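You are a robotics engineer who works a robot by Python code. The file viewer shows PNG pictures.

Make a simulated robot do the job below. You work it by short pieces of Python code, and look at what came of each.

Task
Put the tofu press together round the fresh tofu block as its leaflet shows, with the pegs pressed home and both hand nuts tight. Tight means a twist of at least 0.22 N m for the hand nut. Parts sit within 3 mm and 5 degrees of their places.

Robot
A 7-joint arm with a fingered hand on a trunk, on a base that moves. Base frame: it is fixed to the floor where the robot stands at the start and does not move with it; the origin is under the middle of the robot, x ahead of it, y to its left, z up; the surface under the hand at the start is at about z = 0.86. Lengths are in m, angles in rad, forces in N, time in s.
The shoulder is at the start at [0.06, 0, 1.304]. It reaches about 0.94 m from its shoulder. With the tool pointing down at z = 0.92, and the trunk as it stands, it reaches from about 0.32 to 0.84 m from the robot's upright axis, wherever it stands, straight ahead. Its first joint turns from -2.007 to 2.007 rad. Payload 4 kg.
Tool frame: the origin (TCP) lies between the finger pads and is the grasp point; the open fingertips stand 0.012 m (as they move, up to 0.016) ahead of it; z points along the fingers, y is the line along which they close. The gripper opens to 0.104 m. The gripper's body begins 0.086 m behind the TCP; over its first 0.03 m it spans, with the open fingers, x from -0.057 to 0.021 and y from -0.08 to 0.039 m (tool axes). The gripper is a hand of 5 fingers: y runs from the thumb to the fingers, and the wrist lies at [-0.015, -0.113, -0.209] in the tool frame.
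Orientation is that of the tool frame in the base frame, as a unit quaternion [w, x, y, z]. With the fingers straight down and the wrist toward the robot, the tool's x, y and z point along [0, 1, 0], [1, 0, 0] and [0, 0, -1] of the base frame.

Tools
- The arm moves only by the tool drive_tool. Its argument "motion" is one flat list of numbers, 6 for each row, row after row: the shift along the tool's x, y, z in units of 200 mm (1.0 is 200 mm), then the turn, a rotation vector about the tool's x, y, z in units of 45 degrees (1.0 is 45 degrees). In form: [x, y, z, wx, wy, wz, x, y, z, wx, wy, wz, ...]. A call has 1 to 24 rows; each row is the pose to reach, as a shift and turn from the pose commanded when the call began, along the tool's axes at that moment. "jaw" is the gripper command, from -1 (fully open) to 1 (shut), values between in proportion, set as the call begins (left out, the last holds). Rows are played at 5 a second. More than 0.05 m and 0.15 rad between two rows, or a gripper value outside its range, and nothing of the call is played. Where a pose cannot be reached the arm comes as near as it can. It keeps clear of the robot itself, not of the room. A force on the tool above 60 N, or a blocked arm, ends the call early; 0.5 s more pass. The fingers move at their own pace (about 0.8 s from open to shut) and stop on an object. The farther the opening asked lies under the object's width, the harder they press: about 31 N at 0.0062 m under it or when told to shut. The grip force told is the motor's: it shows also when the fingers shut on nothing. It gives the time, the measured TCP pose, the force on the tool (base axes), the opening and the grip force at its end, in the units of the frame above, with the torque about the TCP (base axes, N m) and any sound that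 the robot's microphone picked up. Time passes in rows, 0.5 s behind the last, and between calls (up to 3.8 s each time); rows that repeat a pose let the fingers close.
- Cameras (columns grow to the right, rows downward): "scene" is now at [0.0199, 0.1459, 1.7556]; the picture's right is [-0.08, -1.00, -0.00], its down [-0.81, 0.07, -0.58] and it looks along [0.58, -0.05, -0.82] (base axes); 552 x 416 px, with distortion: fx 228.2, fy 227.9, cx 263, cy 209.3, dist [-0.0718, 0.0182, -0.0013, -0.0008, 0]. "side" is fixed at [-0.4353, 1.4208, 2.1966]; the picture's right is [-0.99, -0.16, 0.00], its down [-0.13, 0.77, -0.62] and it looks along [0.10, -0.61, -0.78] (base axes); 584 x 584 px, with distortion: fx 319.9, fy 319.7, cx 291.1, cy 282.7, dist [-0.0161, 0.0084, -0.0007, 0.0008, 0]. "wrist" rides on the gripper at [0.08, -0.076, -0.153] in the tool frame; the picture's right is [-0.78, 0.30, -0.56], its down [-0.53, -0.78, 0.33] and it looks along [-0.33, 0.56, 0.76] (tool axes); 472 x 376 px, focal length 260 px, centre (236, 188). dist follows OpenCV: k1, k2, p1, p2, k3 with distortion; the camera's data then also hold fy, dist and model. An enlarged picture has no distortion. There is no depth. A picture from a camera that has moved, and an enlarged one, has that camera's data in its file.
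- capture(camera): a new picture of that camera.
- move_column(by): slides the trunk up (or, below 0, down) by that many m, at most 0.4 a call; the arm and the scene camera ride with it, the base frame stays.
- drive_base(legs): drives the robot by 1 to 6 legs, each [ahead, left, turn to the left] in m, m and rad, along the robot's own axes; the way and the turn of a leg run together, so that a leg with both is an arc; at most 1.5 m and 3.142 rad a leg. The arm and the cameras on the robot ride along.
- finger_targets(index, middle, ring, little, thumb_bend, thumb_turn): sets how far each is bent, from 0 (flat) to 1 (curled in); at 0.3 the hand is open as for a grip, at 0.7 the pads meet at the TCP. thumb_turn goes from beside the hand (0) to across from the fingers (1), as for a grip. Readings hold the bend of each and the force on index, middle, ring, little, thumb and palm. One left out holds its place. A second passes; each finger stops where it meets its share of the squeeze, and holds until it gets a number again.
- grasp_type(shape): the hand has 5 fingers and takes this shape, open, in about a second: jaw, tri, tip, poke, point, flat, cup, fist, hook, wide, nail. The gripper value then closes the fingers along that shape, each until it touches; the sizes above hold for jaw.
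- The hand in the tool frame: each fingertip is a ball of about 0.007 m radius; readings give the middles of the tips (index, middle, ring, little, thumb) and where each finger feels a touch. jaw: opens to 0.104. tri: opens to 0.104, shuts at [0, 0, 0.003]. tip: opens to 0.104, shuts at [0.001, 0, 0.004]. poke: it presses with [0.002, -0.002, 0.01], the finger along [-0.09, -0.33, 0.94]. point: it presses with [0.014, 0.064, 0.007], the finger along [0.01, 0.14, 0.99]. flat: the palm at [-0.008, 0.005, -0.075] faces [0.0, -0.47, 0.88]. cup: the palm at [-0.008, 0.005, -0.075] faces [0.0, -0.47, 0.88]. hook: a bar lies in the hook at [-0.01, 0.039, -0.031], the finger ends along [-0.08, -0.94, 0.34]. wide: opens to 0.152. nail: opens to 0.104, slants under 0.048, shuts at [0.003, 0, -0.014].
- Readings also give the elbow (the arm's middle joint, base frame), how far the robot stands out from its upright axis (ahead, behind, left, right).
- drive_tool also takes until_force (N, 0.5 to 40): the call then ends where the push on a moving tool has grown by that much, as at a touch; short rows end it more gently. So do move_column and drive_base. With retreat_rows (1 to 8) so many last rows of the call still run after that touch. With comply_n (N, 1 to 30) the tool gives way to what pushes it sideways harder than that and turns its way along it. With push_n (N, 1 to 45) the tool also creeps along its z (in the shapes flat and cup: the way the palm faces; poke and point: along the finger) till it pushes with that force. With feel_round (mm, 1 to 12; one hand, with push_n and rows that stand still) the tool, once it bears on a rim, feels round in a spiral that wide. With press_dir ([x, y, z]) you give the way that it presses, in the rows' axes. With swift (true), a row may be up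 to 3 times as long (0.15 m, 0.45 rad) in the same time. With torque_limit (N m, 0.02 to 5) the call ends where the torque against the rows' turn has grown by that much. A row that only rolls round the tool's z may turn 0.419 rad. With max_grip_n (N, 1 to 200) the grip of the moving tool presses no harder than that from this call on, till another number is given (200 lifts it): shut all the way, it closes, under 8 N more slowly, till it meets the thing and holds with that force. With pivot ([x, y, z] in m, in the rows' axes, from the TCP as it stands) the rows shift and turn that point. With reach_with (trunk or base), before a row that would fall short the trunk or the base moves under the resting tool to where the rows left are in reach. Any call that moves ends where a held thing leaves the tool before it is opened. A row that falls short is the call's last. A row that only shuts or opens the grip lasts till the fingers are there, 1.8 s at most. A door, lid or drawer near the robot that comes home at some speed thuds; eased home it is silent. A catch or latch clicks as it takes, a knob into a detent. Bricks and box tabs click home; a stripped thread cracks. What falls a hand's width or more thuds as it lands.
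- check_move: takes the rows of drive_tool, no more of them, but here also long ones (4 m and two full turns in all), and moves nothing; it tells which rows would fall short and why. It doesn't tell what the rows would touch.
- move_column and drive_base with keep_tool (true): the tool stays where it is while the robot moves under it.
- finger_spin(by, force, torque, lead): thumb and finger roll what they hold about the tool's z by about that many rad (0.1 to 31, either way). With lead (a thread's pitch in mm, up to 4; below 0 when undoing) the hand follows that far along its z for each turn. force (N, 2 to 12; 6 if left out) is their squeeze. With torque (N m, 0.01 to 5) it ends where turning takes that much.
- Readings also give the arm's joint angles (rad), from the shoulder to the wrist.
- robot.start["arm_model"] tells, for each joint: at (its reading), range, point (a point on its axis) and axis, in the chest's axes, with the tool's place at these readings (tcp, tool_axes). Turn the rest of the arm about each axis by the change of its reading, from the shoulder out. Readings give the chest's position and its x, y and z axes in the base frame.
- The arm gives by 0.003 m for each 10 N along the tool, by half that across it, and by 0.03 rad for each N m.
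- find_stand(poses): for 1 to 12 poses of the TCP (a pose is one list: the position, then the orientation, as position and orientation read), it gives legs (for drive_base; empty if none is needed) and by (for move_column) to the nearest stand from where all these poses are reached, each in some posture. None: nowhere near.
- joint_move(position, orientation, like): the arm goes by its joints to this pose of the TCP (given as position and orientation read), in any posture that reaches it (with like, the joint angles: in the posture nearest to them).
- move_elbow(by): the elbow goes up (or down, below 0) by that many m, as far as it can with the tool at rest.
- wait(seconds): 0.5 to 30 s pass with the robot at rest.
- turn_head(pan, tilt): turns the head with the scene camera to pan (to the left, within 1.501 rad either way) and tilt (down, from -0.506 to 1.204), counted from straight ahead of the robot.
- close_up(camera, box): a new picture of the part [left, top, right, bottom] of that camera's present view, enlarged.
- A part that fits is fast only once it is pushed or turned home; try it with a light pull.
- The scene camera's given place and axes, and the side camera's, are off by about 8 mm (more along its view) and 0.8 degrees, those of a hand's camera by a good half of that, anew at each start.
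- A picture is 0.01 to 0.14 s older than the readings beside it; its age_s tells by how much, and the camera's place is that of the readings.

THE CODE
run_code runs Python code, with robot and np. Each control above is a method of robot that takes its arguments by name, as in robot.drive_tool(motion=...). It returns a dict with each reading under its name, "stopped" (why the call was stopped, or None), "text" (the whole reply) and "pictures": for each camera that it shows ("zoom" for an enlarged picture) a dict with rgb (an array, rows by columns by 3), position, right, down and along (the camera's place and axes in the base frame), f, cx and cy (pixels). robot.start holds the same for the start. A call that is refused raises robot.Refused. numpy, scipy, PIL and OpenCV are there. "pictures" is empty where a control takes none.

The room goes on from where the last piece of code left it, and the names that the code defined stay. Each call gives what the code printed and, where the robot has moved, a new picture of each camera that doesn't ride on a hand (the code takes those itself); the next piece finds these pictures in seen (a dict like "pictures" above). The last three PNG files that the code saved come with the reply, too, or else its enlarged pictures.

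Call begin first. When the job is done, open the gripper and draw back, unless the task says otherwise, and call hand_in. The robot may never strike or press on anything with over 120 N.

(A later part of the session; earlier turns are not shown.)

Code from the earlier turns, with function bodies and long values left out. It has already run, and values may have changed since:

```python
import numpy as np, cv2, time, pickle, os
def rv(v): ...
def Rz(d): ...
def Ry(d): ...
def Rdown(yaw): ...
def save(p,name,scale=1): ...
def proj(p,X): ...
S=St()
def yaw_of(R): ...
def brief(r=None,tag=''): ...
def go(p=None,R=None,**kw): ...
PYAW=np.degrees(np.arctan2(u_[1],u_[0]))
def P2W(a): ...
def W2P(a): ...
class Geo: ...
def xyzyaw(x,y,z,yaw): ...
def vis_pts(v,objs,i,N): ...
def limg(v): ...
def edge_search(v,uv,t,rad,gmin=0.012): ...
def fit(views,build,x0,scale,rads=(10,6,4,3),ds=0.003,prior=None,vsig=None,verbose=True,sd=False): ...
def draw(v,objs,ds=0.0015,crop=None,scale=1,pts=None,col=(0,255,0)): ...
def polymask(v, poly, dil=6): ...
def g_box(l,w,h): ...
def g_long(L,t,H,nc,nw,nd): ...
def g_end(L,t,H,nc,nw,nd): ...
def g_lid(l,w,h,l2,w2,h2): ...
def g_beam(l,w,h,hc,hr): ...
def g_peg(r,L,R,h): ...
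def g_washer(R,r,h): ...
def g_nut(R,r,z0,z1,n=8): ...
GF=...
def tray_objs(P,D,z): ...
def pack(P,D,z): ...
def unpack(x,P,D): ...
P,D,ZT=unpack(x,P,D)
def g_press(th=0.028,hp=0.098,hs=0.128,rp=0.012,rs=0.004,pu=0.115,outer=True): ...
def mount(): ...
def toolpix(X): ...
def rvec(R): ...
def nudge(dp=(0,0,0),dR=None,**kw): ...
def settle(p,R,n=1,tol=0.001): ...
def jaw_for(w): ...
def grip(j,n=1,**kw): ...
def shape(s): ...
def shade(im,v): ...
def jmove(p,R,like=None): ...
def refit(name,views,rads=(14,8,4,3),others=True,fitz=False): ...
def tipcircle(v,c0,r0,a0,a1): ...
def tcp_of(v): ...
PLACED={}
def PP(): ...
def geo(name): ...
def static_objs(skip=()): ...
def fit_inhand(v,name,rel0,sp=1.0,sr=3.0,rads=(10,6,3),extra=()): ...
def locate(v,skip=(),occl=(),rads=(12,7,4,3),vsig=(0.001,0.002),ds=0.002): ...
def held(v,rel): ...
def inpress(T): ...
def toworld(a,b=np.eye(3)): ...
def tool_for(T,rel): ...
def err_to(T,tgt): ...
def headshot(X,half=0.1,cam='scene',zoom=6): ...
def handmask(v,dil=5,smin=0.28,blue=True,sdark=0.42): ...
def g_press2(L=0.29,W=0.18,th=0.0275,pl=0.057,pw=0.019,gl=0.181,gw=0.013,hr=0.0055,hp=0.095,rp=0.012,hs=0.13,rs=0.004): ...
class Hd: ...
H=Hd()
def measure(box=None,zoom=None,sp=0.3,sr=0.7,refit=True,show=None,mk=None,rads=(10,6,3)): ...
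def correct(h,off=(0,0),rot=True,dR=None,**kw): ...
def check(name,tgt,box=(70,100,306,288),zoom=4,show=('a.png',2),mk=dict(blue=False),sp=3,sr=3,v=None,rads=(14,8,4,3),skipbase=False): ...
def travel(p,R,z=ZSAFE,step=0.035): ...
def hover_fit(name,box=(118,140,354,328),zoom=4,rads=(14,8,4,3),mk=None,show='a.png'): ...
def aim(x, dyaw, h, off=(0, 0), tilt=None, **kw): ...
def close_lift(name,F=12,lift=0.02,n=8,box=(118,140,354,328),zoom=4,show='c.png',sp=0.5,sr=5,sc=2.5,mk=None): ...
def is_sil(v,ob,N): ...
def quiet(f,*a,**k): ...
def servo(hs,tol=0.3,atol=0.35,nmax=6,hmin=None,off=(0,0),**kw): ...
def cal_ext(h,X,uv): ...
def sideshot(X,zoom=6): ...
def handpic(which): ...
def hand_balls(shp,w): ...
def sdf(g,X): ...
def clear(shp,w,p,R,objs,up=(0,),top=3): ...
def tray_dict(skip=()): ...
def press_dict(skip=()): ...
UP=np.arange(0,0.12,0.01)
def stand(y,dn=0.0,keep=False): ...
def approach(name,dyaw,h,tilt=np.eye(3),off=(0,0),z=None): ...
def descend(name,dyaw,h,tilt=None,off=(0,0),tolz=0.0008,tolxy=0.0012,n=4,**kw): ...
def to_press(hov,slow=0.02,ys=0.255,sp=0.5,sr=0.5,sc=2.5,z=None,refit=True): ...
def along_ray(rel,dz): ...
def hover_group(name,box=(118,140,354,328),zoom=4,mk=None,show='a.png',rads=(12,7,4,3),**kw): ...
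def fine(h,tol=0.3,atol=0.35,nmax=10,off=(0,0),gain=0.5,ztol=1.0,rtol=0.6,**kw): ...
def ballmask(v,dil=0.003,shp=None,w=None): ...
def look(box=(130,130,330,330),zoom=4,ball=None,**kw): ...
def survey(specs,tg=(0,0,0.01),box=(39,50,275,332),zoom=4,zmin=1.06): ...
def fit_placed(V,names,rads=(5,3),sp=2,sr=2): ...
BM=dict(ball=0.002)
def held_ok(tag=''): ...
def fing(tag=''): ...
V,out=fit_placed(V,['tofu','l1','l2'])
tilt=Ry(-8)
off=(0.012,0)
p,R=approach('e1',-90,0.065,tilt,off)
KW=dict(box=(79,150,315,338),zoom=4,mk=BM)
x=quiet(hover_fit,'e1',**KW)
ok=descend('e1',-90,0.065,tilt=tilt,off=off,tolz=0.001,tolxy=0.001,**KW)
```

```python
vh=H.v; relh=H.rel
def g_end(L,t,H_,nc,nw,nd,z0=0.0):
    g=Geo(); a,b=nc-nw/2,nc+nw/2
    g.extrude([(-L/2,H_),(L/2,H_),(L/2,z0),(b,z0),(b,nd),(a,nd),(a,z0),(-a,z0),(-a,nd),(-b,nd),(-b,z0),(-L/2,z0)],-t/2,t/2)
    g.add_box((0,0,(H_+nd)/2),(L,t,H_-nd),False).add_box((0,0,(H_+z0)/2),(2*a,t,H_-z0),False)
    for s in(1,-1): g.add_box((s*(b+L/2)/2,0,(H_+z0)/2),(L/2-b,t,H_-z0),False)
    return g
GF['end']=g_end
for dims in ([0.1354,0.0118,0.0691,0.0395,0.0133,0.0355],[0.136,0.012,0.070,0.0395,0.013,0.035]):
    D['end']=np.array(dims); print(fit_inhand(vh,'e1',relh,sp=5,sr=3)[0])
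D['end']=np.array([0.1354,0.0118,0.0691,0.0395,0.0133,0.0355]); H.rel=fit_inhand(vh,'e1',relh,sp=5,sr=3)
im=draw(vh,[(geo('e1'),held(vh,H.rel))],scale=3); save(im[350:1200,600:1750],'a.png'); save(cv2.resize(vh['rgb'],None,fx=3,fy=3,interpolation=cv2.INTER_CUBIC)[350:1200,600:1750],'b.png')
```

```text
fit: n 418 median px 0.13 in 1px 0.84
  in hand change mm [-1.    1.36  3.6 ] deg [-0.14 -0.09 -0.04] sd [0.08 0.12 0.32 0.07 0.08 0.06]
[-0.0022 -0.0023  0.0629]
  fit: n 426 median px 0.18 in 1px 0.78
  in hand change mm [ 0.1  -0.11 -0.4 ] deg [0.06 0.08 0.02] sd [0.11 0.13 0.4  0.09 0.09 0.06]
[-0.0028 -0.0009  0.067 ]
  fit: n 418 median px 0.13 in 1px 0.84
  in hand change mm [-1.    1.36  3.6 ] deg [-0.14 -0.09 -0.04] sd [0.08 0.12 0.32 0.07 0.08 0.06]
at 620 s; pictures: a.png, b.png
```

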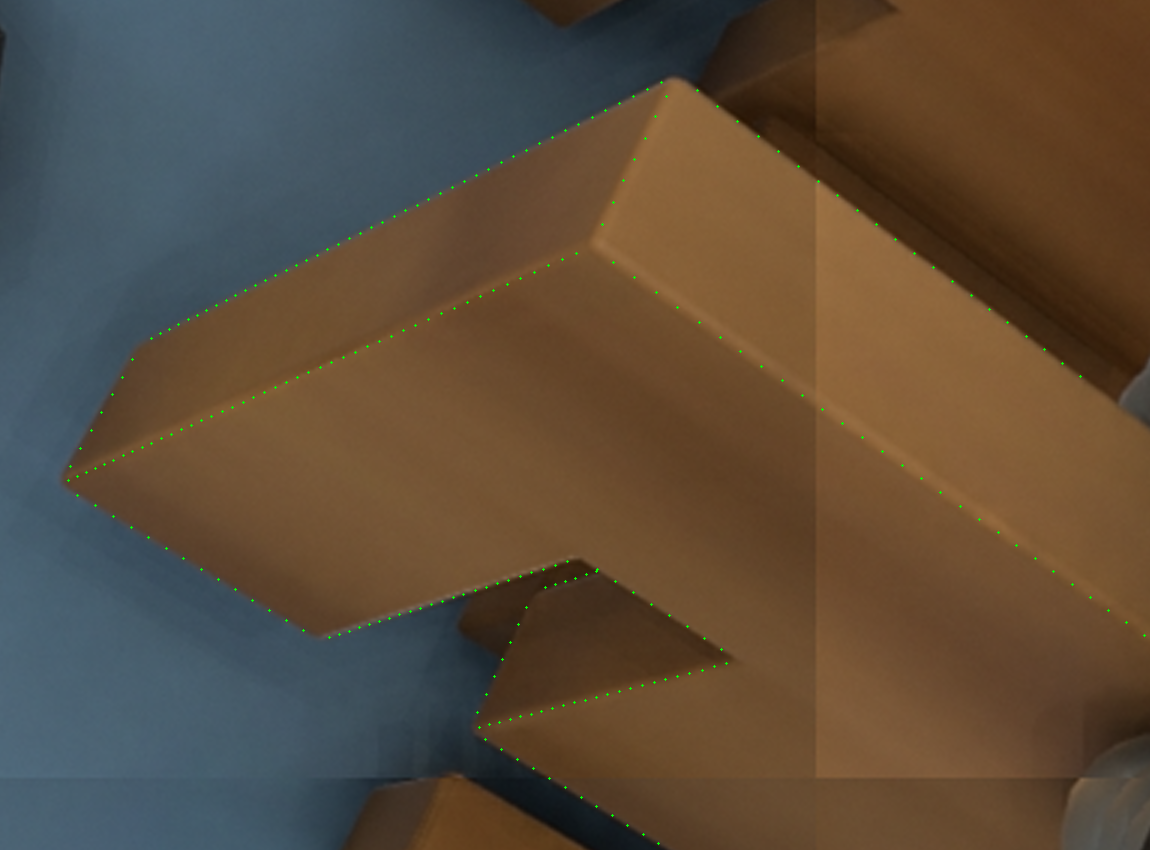

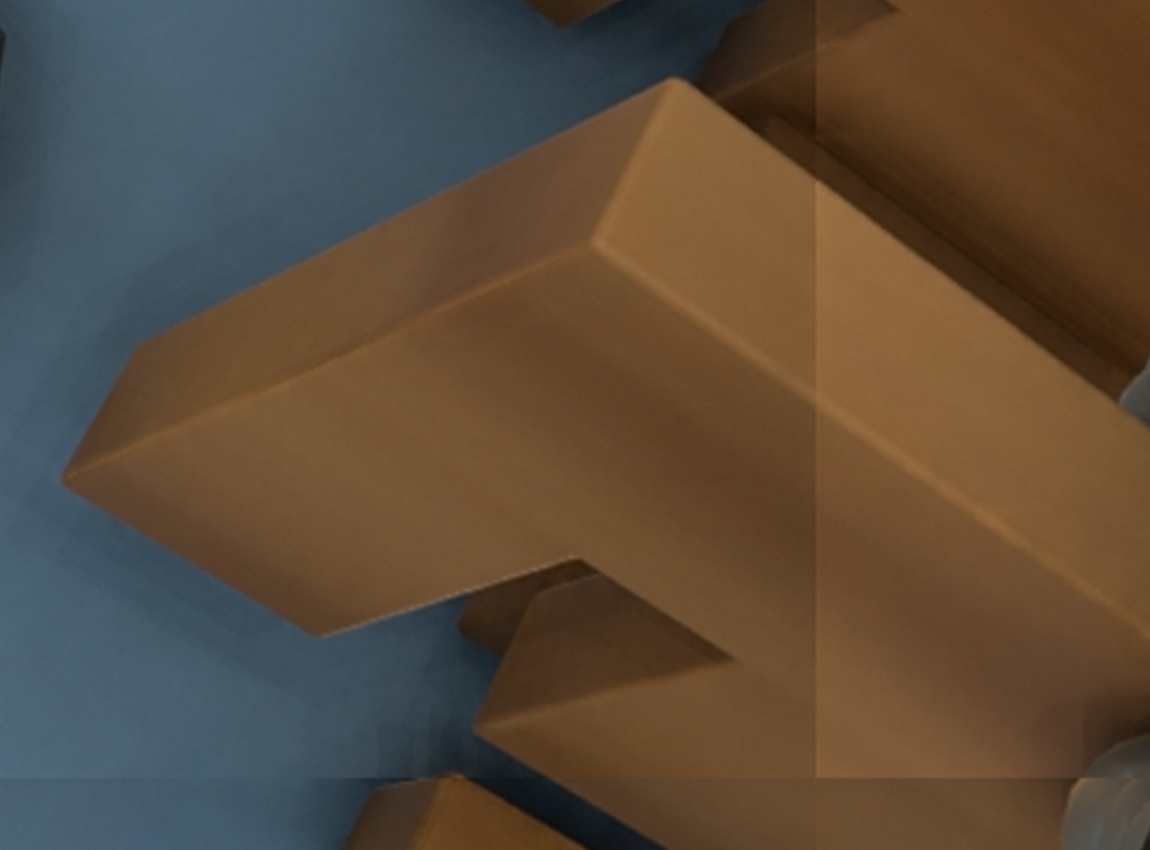

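```python
import inspect, glob
print(brief())
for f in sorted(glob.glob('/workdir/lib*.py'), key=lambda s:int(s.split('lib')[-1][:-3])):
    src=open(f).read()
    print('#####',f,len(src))
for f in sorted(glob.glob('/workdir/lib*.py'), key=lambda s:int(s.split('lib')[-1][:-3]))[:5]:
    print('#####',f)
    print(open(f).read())
```

```text
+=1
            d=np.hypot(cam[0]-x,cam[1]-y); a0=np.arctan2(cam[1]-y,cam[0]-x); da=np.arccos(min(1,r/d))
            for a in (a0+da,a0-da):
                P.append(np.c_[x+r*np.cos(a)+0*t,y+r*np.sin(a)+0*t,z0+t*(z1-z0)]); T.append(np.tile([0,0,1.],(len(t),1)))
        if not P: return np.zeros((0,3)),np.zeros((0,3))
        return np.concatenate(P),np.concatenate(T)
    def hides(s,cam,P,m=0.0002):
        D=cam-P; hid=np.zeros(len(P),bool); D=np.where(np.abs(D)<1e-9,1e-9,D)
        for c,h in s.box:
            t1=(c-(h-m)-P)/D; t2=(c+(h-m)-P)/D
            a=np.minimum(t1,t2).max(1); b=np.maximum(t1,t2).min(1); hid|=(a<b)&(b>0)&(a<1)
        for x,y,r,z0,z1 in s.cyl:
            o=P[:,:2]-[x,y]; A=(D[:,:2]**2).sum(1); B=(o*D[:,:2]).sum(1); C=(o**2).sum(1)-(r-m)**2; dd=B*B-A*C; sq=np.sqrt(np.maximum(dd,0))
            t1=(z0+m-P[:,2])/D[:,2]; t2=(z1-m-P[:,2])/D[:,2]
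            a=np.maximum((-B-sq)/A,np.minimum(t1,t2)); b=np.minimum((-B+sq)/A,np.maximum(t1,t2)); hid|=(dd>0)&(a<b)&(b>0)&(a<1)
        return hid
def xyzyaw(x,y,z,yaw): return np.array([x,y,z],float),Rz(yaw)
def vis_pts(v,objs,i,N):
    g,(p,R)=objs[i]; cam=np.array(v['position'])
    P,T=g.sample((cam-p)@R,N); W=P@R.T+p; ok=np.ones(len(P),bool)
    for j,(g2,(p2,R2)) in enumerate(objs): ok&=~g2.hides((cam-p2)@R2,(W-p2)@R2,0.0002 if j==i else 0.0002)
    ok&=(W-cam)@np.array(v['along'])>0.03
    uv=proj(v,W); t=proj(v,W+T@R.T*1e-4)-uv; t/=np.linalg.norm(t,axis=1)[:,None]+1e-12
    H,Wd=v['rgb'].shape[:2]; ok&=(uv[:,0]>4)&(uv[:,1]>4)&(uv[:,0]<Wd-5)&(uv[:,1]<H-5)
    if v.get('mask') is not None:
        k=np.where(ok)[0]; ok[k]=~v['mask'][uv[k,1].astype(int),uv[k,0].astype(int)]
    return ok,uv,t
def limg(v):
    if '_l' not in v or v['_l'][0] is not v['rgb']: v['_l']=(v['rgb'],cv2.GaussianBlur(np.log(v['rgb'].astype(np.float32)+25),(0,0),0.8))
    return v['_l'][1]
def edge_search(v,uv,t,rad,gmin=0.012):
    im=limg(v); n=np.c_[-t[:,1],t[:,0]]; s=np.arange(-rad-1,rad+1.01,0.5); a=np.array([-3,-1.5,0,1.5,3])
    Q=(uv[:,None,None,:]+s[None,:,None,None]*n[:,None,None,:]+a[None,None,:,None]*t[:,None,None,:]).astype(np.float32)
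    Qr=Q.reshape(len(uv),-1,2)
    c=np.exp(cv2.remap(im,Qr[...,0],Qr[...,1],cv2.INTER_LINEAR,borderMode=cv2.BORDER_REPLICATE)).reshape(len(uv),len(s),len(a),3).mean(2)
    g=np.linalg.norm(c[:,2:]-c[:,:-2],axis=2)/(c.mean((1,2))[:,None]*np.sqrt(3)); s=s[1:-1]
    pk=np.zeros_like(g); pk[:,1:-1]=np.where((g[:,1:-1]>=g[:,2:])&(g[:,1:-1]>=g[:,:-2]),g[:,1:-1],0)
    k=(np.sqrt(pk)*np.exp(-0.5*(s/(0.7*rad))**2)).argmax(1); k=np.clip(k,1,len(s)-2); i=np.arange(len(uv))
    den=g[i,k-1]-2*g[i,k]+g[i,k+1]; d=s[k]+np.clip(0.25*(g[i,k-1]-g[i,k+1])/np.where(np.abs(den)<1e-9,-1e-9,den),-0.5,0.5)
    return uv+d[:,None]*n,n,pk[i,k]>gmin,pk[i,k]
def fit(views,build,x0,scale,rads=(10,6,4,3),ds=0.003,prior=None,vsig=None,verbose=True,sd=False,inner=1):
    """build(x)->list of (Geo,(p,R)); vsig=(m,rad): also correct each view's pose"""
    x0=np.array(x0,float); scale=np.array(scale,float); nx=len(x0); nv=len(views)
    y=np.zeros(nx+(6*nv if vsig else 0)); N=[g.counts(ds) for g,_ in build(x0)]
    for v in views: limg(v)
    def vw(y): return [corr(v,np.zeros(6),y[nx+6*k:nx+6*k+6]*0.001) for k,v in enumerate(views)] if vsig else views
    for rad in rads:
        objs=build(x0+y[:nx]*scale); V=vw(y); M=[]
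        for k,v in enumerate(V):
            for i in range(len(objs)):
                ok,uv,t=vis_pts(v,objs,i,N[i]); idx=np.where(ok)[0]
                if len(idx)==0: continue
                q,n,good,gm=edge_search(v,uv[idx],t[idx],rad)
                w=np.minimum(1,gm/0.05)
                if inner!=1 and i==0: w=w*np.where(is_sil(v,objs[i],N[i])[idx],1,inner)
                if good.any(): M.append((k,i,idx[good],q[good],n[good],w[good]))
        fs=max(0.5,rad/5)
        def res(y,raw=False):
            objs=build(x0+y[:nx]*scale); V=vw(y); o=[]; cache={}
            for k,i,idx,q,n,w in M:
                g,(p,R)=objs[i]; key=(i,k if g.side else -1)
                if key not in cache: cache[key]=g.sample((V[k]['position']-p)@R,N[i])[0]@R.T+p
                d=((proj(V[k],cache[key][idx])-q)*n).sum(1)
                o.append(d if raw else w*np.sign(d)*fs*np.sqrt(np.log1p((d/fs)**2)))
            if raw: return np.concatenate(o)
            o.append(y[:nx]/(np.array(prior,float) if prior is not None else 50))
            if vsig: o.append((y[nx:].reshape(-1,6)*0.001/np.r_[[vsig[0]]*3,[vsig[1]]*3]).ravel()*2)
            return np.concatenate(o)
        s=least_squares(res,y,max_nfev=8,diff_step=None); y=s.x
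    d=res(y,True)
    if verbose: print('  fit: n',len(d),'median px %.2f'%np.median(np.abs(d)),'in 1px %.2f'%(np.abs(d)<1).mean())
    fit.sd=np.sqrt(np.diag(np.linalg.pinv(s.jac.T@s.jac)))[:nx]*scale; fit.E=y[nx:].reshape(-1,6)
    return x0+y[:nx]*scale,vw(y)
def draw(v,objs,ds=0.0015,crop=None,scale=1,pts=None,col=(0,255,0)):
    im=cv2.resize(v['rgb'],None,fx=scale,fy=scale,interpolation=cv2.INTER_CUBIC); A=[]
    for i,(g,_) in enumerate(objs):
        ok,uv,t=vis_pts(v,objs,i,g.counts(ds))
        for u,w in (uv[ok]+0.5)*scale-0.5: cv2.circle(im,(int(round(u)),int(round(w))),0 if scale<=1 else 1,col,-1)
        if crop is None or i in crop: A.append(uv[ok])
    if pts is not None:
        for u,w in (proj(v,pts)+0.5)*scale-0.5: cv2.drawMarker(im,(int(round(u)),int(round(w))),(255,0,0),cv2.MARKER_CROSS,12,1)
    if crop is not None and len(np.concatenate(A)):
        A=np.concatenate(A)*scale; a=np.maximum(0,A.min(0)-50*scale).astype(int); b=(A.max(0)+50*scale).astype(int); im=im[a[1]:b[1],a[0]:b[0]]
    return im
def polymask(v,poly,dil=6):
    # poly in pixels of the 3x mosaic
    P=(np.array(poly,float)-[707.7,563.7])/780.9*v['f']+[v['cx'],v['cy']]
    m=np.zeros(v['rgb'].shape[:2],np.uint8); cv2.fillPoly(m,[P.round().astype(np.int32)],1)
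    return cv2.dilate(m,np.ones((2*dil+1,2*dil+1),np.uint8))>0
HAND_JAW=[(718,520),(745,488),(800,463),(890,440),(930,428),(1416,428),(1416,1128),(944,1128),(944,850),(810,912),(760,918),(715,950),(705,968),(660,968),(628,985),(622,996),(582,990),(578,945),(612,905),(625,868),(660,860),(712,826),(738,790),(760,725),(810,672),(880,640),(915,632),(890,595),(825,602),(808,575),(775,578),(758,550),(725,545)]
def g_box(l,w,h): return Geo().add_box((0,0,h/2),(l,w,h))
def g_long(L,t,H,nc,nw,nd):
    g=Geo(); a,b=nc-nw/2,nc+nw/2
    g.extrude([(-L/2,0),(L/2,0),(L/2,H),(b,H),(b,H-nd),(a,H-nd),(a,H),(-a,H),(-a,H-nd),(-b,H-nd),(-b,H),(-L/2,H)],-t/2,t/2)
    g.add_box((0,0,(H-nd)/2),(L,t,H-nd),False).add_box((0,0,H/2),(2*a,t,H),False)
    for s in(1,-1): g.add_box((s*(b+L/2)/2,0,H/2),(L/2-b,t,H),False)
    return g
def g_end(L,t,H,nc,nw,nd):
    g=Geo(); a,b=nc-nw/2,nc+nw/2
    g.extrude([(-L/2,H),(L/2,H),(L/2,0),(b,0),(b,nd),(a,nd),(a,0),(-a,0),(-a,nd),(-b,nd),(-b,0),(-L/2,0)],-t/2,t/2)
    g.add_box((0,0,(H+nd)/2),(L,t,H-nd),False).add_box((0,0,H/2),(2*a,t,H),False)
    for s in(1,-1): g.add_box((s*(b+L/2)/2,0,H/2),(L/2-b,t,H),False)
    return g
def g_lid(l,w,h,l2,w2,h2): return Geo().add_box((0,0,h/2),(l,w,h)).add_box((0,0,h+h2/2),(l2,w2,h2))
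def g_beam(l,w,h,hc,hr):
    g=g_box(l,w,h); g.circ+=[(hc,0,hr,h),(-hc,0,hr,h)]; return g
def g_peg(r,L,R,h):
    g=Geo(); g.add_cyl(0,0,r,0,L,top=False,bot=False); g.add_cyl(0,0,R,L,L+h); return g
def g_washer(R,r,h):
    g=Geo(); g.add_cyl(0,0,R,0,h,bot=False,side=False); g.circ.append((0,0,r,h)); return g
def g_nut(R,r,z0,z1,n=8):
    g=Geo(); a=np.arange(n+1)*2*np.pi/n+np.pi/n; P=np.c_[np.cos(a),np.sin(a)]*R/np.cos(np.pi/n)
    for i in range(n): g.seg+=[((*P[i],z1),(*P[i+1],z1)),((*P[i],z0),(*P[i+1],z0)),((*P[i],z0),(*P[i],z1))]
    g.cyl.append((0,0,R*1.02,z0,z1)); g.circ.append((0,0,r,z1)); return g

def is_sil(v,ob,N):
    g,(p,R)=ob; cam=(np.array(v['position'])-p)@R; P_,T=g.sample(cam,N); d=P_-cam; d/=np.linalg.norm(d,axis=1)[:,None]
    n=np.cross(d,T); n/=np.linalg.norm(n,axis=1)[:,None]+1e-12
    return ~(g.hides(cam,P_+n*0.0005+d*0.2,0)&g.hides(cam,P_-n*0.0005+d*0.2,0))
at 620 s; pictures: none, as the robot has not moved
```

```python
import re
allsrc={f:open(f).read() for f in sorted(glob.glob('/workdir/lib*.py'), key=lambda s:int(s.split('lib')[-1][:-3]))}
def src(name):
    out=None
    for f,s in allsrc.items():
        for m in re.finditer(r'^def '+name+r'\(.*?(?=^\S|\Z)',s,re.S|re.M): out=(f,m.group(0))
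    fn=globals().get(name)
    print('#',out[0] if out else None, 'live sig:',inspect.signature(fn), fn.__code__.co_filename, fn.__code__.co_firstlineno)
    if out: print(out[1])
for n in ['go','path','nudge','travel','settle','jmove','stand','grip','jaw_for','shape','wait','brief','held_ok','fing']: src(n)
```

```text
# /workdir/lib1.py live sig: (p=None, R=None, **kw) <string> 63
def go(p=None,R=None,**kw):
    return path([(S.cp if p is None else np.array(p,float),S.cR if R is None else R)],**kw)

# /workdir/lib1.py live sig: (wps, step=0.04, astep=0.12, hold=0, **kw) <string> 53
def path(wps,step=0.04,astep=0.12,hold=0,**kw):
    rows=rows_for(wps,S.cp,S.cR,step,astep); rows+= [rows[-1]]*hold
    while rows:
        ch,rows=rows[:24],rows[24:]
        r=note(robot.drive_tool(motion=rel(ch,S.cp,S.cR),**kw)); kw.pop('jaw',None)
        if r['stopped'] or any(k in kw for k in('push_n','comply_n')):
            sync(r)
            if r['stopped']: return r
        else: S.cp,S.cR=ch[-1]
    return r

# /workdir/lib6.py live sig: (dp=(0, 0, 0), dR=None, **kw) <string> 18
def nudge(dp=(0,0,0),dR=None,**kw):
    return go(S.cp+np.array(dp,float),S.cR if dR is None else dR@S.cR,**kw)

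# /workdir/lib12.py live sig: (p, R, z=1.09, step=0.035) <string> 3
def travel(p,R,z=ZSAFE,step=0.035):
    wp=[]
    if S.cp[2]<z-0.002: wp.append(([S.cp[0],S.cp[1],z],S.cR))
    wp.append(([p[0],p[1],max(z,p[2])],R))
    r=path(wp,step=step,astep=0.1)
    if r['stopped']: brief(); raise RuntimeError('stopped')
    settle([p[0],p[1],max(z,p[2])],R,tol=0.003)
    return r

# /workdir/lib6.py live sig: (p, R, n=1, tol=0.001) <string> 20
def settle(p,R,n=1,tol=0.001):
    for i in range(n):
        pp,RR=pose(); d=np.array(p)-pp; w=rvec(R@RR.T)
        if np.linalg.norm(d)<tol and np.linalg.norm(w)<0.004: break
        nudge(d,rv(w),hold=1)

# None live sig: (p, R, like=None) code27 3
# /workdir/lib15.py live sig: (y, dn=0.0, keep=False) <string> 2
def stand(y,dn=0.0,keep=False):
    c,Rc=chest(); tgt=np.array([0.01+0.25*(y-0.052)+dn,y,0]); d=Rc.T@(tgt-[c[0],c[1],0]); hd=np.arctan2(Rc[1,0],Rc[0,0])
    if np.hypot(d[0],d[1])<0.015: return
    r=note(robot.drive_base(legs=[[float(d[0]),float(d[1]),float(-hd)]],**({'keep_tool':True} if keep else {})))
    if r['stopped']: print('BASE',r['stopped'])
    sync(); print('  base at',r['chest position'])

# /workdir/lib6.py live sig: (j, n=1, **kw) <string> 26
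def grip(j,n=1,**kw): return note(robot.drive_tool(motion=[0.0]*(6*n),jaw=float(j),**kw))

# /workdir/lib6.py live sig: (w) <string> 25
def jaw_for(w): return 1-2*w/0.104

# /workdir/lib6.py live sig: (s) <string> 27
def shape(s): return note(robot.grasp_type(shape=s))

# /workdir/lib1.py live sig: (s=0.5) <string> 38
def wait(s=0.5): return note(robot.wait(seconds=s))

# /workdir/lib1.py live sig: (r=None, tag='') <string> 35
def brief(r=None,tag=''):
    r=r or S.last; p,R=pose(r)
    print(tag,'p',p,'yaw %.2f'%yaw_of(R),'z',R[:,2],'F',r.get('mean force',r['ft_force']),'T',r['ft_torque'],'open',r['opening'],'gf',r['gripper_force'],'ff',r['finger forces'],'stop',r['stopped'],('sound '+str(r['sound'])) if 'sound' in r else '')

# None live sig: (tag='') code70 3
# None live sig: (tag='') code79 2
at 620 s; pictures: none, as the robot has not moved
```

```python
H.tgt=(np.array([-0.065,0.00027,0.0]),Rz(90))
p,R=tool_for(toworld(*H.tgt),H.rel); print(p,yaw_of(R),R[:,2])
print(H.rel, H.box,H.zoom,H.mk)
for w in (0.012,0.019):
    print(w,clear('tri',w,p+[0,0,0.005],R,press_dict(),UP,top=5))
held_ok()
print({k:(np.round(v[0]*1000,2)) for k,v in PLACED.items()})
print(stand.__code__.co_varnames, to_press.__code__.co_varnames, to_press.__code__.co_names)
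```

```text
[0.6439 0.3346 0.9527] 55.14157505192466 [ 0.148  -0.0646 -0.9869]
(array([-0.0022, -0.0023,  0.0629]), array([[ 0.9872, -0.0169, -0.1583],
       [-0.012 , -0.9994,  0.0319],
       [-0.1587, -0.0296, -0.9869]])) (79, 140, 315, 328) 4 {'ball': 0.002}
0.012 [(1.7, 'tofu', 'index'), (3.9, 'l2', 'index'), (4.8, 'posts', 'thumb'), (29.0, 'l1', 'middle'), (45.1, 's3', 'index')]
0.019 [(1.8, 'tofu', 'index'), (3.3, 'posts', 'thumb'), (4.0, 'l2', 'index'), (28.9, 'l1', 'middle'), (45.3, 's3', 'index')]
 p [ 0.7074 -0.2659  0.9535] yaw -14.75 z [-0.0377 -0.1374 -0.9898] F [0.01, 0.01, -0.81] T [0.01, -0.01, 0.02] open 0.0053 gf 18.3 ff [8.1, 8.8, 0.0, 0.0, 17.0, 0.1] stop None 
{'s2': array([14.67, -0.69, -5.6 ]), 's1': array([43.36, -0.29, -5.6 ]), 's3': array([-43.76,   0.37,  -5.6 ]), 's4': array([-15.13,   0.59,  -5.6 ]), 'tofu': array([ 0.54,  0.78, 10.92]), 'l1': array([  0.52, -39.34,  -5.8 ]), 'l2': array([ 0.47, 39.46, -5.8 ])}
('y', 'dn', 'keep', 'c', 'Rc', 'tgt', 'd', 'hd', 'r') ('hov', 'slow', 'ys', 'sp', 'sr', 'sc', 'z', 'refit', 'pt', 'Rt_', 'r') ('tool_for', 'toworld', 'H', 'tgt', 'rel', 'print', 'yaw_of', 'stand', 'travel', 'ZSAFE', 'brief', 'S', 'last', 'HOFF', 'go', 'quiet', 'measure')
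at 620 s; pictures: none, as the robot has not moved
```

```python
r=go([S.cp[0],S.cp[1],1.13],step=0.015,hold=1); held_ok()
P.pop('e1')
H.box=(79,140,315,328)
to_press(0.092,z=1.13,sp=1.0,sr=1.5,sc=1.0)
held_ok()
save(draw(H.v,static_objs()+[(geo('e1'),H.T)]),'a.png')
```

```text
p [ 0.7066 -0.2671  1.1302] yaw -14.75 z [-0.0377 -0.1374 -0.9898] F [-1.3, 0.0, -1.8] T [0.03, 0.02, 0.05] open 0.0053 gf 17.8 ff [8.1, 8.8, 0.1, 0.0, 16.8, 0.0] stop None 
[0.6439 0.3346 1.0447] 55.14157505192466 [ 0.148  -0.0646 -0.9869]
  base at [0.0614, 0.2555, 1.2867]
 p [0.6418 0.3355 1.1291] yaw 55.22 z [ 0.1461 -0.0668 -0.987 ] F [-0.1, 1.0, 0.1] T [-0.01, 0.03, -0.03] open 0.0052 gf 17.9 ff [8.5, 8.8, 0.0, 0.0, 17.1, 0.0] stop None 
[0.681, 0.775, 0.894, 1.777, -0.227, 0.316, -0.918]
 p [0.6445 0.3329 1.0436] yaw 55.23 z [ 0.1449 -0.0644 -0.9874] F [0.8, -0.2, -0.2] T [-0.01, 0.03, 0.0] open 0.0046 gf 18.1 ff [8.1, 8.5, 0.0, 0.1, 16.5, 0.0] stop None 
[0.609, 0.953, 0.778, 1.77, -0.293, 0.157, -0.958]
  in hand change mm [-1.28  0.47 -0.58] deg [-0.13  0.88 -0.14] sd [0.19 0.07 0.4  0.09 0.09 0.06]
  PART err mm [ 0.79  1.   90.12] deg [ 0.75  0.57 -0.09] | tcp [0.6449 0.3352 1.0435] cmd [0.6451 0.3335 1.0456]
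 p [0.6445 0.3329 1.0436] yaw 55.23 z [ 0.1449 -0.0644 -0.9874] F [0.8, -0.2, -0.2] T [-0.01, 0.03, 0.0] open 0.0046 gf 18.1 ff [8.1, 8.5, 0.0, 0.1, 16.5, 0.0] stop None
at 633 s; pictures: scene, side, a.png
```

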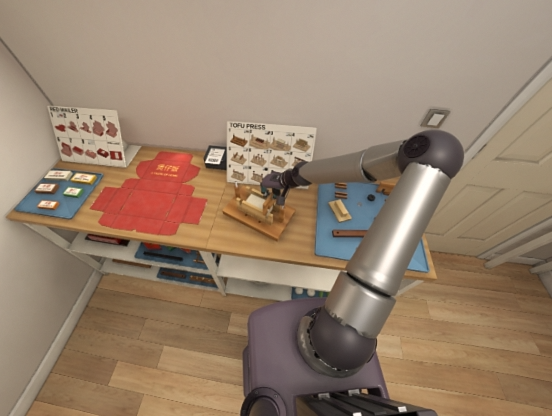

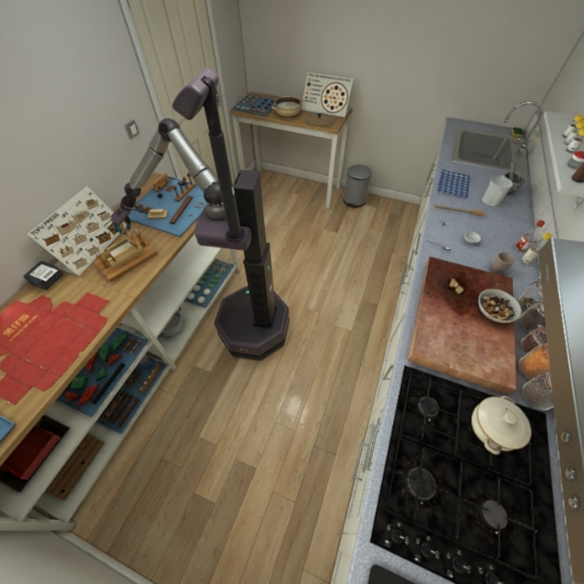

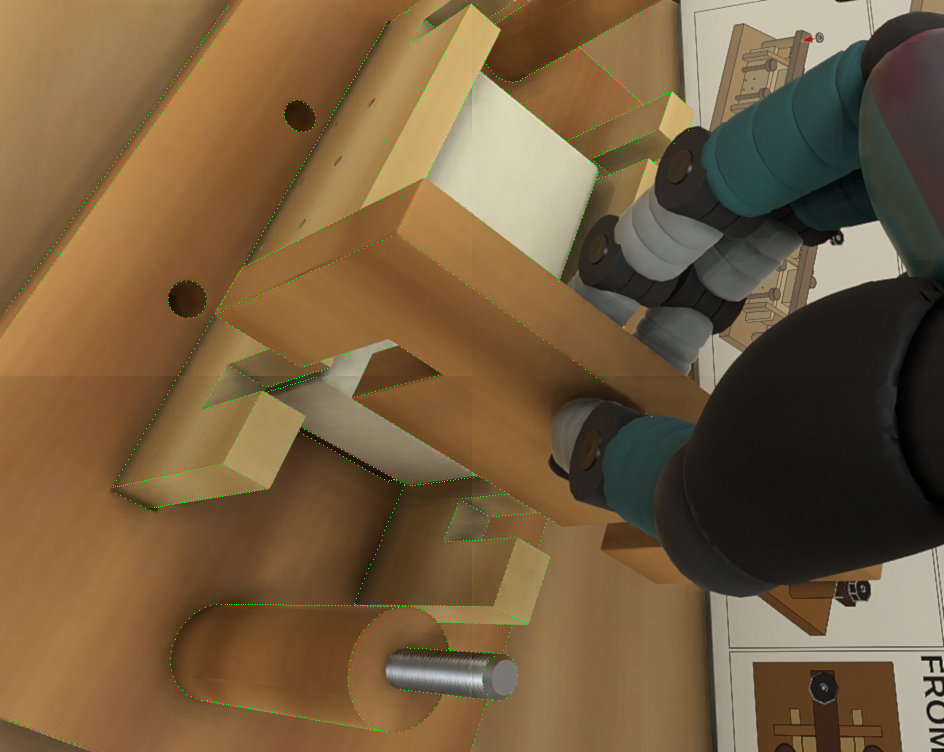

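```python
X=H.T[0]+[0,0,0.01]
vs=sideshot(X); vh=headshot(X)
o=static_objs()+[(geo('e1'),H.T)]
save(draw(vs,o,scale=2),'a.png'); save(draw(vh,o,scale=2),'b.png')
print(vs['rgb'].shape,vh['rgb'].shape)
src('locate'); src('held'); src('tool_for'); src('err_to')
```

```text
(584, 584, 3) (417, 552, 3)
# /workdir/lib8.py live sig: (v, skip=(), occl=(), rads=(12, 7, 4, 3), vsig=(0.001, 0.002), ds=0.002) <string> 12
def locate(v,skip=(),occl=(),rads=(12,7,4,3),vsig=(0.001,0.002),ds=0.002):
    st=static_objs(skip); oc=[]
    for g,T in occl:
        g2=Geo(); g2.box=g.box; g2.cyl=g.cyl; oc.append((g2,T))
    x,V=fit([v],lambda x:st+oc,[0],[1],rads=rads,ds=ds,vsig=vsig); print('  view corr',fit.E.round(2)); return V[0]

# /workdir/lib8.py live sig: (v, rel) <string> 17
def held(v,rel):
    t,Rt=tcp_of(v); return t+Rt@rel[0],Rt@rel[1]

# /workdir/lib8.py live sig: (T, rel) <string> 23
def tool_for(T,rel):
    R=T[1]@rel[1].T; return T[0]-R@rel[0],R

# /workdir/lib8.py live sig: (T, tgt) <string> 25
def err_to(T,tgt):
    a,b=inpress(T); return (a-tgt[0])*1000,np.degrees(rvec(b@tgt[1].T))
at 633 s; pictures: a.png, b.png
```

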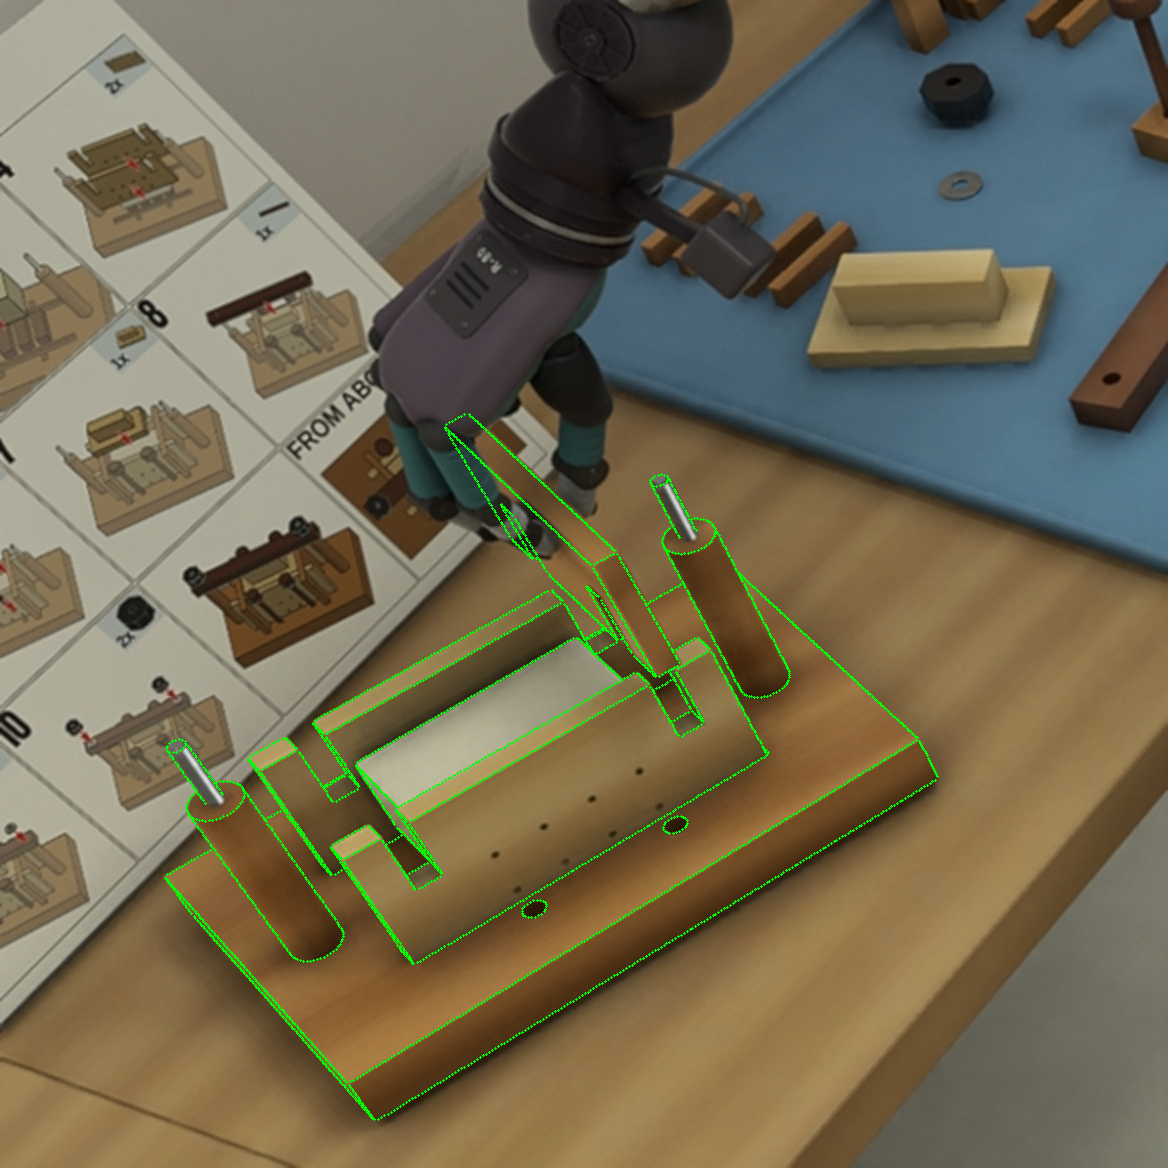

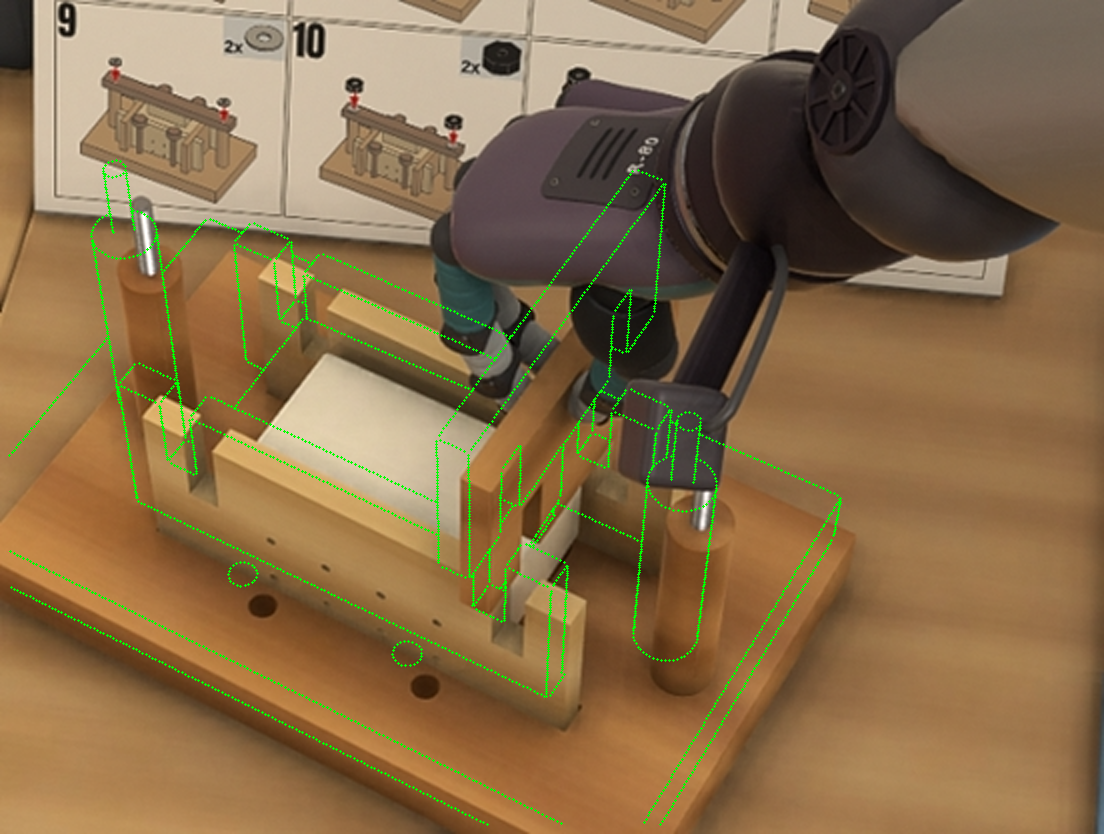

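```python
def reg_head(vh,occl=(),pts=None):
    # coarse: search image shift maximizing edge response, then pose fit
    st=static_objs(); oc=[]
    for g,T in occl:
        g2=Geo(); g2.box=g.box; g2.cyl=g.cyl; oc.append((g2,T))
    objs=st+oc; U=[];Tn=[]
    for i in range(len(st)):
        ok,uv,t=vis_pts(vh,objs,i,objs[i][0].counts(0.003)); U.append(uv[ok]);Tn.append(t[ok])
    U=np.concatenate(U);Tn=np.concatenate(Tn); N=np.c_[-Tn[:,1],Tn[:,0]]
    im=cv2.GaussianBlur(vh['rgb'].astype(np.float32),(0,0),1.2); gx=cv2.Sobel(im,cv2.CV_32F,1,0); gy=cv2.Sobel(im,cv2.CV_32F,0,1)
    best=(-1,0,0); Hh,Ww=im.shape[:2]
    for dx in range(-40,41):
        for dy in range(-40,41):
            x=np.clip((U[:,0]+dx).round().astype(int),0,Ww-1); y=np.clip((U[:,1]+dy).round().astype(int),0,Hh-1)
            s=np.sqrt(np.linalg.norm(gx[y,x]*N[:,:1]+gy[y,x]*N[:,1:],axis=1)).mean()
            if s>best[0]: best=(s,dx,dy)
    v=dict(vh); v['cx']=vh['cx']+best[1]; v['cy']=vh['cy']+best[2]; print('  shift',best)
    return locate(v,occl=occl,rads=(6,4,3),vsig=(0.01,0.02))
g=geo('e1')
vh2=reg_head(vh,[(g,H.T)]); vs2=locate(vs,occl=[(g,H.T)],rads=(4,3),vsig=(0.005,0.005))
def handocc(v,m=0.002):
    B=hand_balls('tri',0.012); t,Rt=tcp_of(H.v); C=B[:,:3]@Rt.T+t; mk=np.zeros(v['rgb'].shape[:2],np.uint8)
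    for c,r in zip(C,B[:,3]):
        d=(c-v['position'])@np.array(v['along']); u=proj(v,c)[0]; cv2.circle(mk,(int(u[0]),int(u[1])),int((r+m)*v['f']/d)+1,1,-1)
    return mk>0
vh2['mask']=handocc(vh2); vs2['mask']=handocc(vs2)
oc=[]
for g1,T1 in static_objs():
    g2=Geo(); g2.box=g1.box; g2.cyl=g1.cyl; oc.append((g2,T1))
T0=H.T; D0=D['end'].copy()
def b(x): return [(g_end(*(D0+x[6:])),(T0[0]+x[:3],rv(np.radians(x[3:6]))@T0[1]))]+oc
x,_=fit([H.v,vh2,vs2],b,np.zeros(12),[0.001]*3+[1]*3+[0.001]*6,rads=(6,4,3),ds=0.001,prior=[3]*3+[2]*3+[1,0.3,1,0.2,0.3,1])
print((x*np.r_[[1000]*3,[1]*3,[1000]*6]).round(2),(fit.sd*np.r_[[1000]*3,[1]*3,[1000]*6]).round(2)); print(err_to(b(x)[0][1],H.tgt))
o=static_objs()+[b(x)[0]]
save(draw(vh2,o,scale=3,crop=[len(o)-1]),'a.png'); save(draw(vs2,o,scale=3,crop=[len(o)-1]),'b.png'); save(draw(H.v,o,scale=1.5,crop=[len(o)-1]),'c.png')
```

```text
shift (np.float64(8.346800071629989), 10, 17)
  fit: n 1715 median px 0.20 in 1px 0.87
  view corr [[ -4.47   0.99   8.49 -11.67   7.47   4.74]]
  fit: n 2043 median px 0.21 in 1px 0.82
  view corr [[ 0.71 -0.42 -0.35 -0.15  3.45 -1.79]]
  fit: n 1339 median px 0.22 in 1px 0.94
[-0.37 -0.14  0.61  0.08 -0.24 -0.    0.03 -0.22  0.51 -0.01  0.3   0.19] [0.17 0.11 0.14 0.05 0.08 0.04 0.38 0.04 0.18 0.18 0.07 0.17]
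(array([ 0.4691,  1.2298, 90.7349]), array([ 0.6028,  0.3675, -0.0974]))
at 633 s; pictures: a.png, b.png, c.png
```

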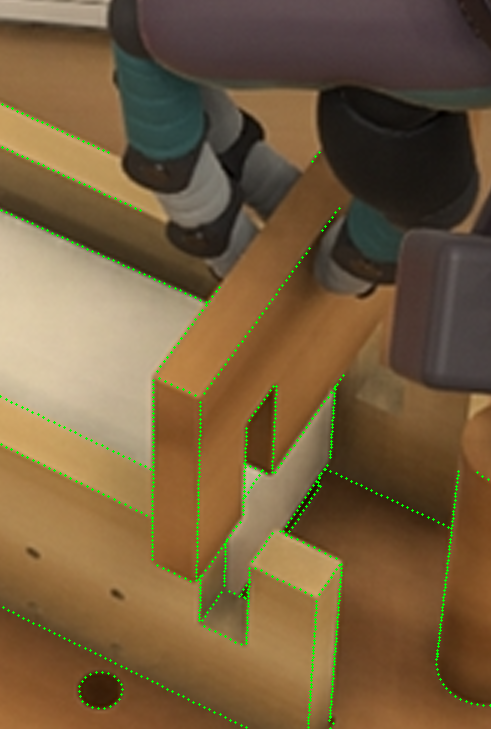

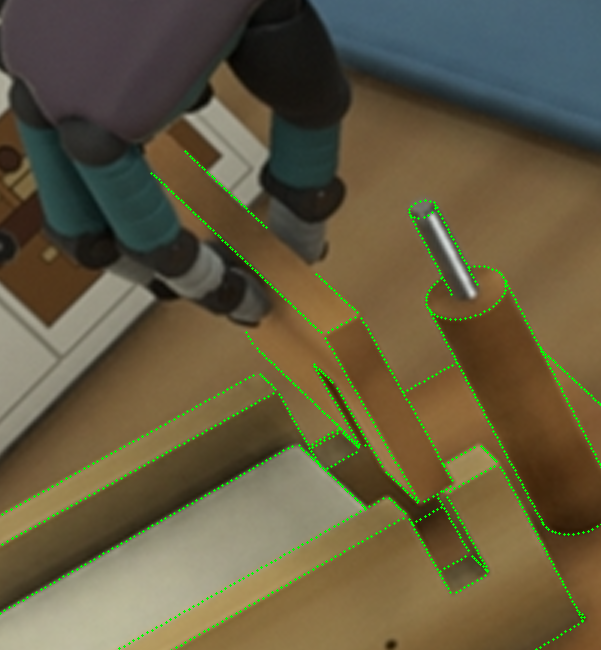

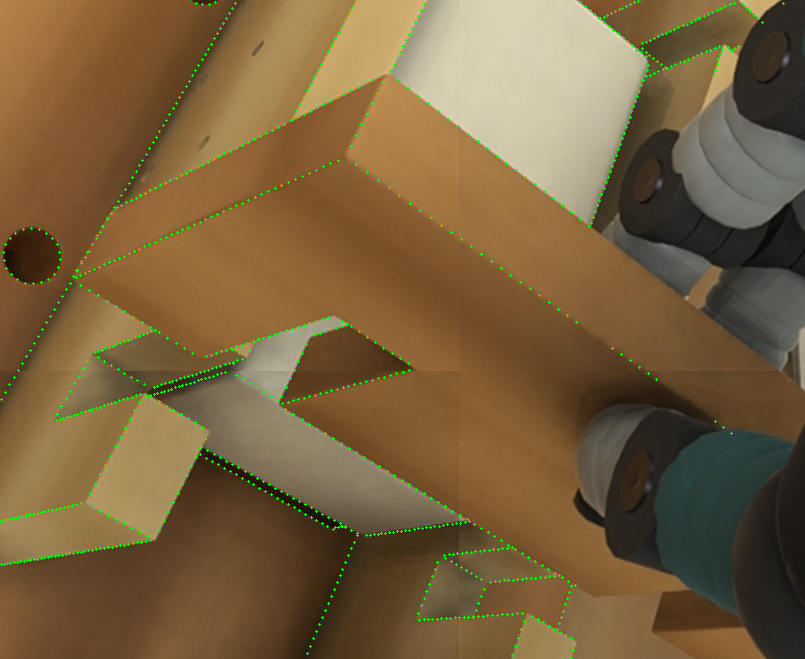

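```python
D['end']=D0+x[6:]; T=b(x)[0][1]; t,Rt=tcp_of(H.v); H.rel=(Rt.T@(T[0]-t),Rt.T@T[1]); H.T=T; H.e=err_to(T,H.tgt)
print(H.rel[0])
correct(0.076); quiet(measure,refit=True,sp=0.3,sr=1.0,rads=(6,3))
print(fine(0.076,tol=0.3,atol=0.25,rtol=0.5,refit=False))
quiet(measure,refit=True,sp=0.3,sr=1.0,rads=(4,3),show=('a.png',1.5)); brief()
```

```text
[-0.0007 -0.003   0.0626]
  in hand change mm [-0.07 -0.02  0.03] deg [ 0.02  0.06 -0.02] sd [0.11 0.04 0.21 0.06 0.06 0.05]
  PART err mm [-0.54 -1.71 76.39] deg [-0.07 -0.03 -0.13] | tcp [0.6459 0.3328 1.0289] cmd [0.6451 0.3325 1.0308]
  PART err mm [ 0.01  0.31 75.99] deg [-0.05 -0.04 -0.12] | tcp [0.6446 0.3344 1.0285] cmd [0.6445 0.3332 1.0308]
  PART err mm [-0.17  0.58 76.04] deg [-0.06 -0.04 -0.13] | tcp [0.6442 0.3344 1.0286] cmd [0.6446 0.3331 1.0308]
  PART err mm [-0.59  0.17 75.64] deg [-0.08  0.    0.19] | tcp [0.6443 0.3338 1.0282] cmd [0.6449 0.333  1.0308]
  PART err mm [-0.64  0.08 75.3 ] deg [-0.04  0.01  0.38] | tcp [0.6444 0.3337 1.0279] cmd [0.6452 0.3332 1.0308]
  PART err mm [-0.32 -0.43 75.96] deg [ 0.05  0.02 -0.02] | tcp [0.6451 0.3337 1.0285] cmd [0.6454 0.3335 1.0308]
  PART err mm [-0.03 -0.71 76.28] deg [ 0.03  0.03 -0.14] | tcp [0.6455 0.3338 1.0289] cmd [0.6453 0.3337 1.0308]
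  PART err mm [ 0.6   0.85 76.32] deg [ 0.02  0.05 -0.12] | tcp [0.6446 0.3352 1.0289] cmd [0.645  0.3339 1.0308]
  PART err mm [ 0.61  0.79 76.37] deg [ 0.01  0.04 -0.12] | tcp [0.6446 0.3352 1.0289] cmd [0.6452 0.3334 1.0308]
  PART err mm [ 0.14  0.39 76.47] deg [-0.01  0.04 -0.14] | tcp [0.6447 0.3346 1.029 ] cmd [0.6453 0.3329 1.0308]
  PART err mm [ 0.17  0.39 75.76] deg [ 0.05  0.05 -0.12] | tcp [0.6447 0.3346 1.0283] cmd [0.6455 0.3327 1.0308]
False
  in hand change mm [-1.12 -0.15 -0.44] deg [ 0.81  0.62 -1.7 ] sd [0.13 0.04 0.22 0.1  0.21 0.06]
  PART err mm [-0.58  1.23 75.32] deg [ 1.02 -0.27 -1.82] | tcp [0.6447 0.3346 1.0283] cmd [0.6455 0.3327 1.0308]
 p [0.6449 0.3323 1.0292] yaw 55.23 z [ 0.1587 -0.0667 -0.9851] F [0.2, -0.4, -1.2] T [-0.02, -0.02, -0.02] open 0.0047 gf 18.6 ff [9.9, 7.6, 0.0, 0.0, 17.5, 0.0] stop None
at 641 s; pictures: scene, side, a.png
```

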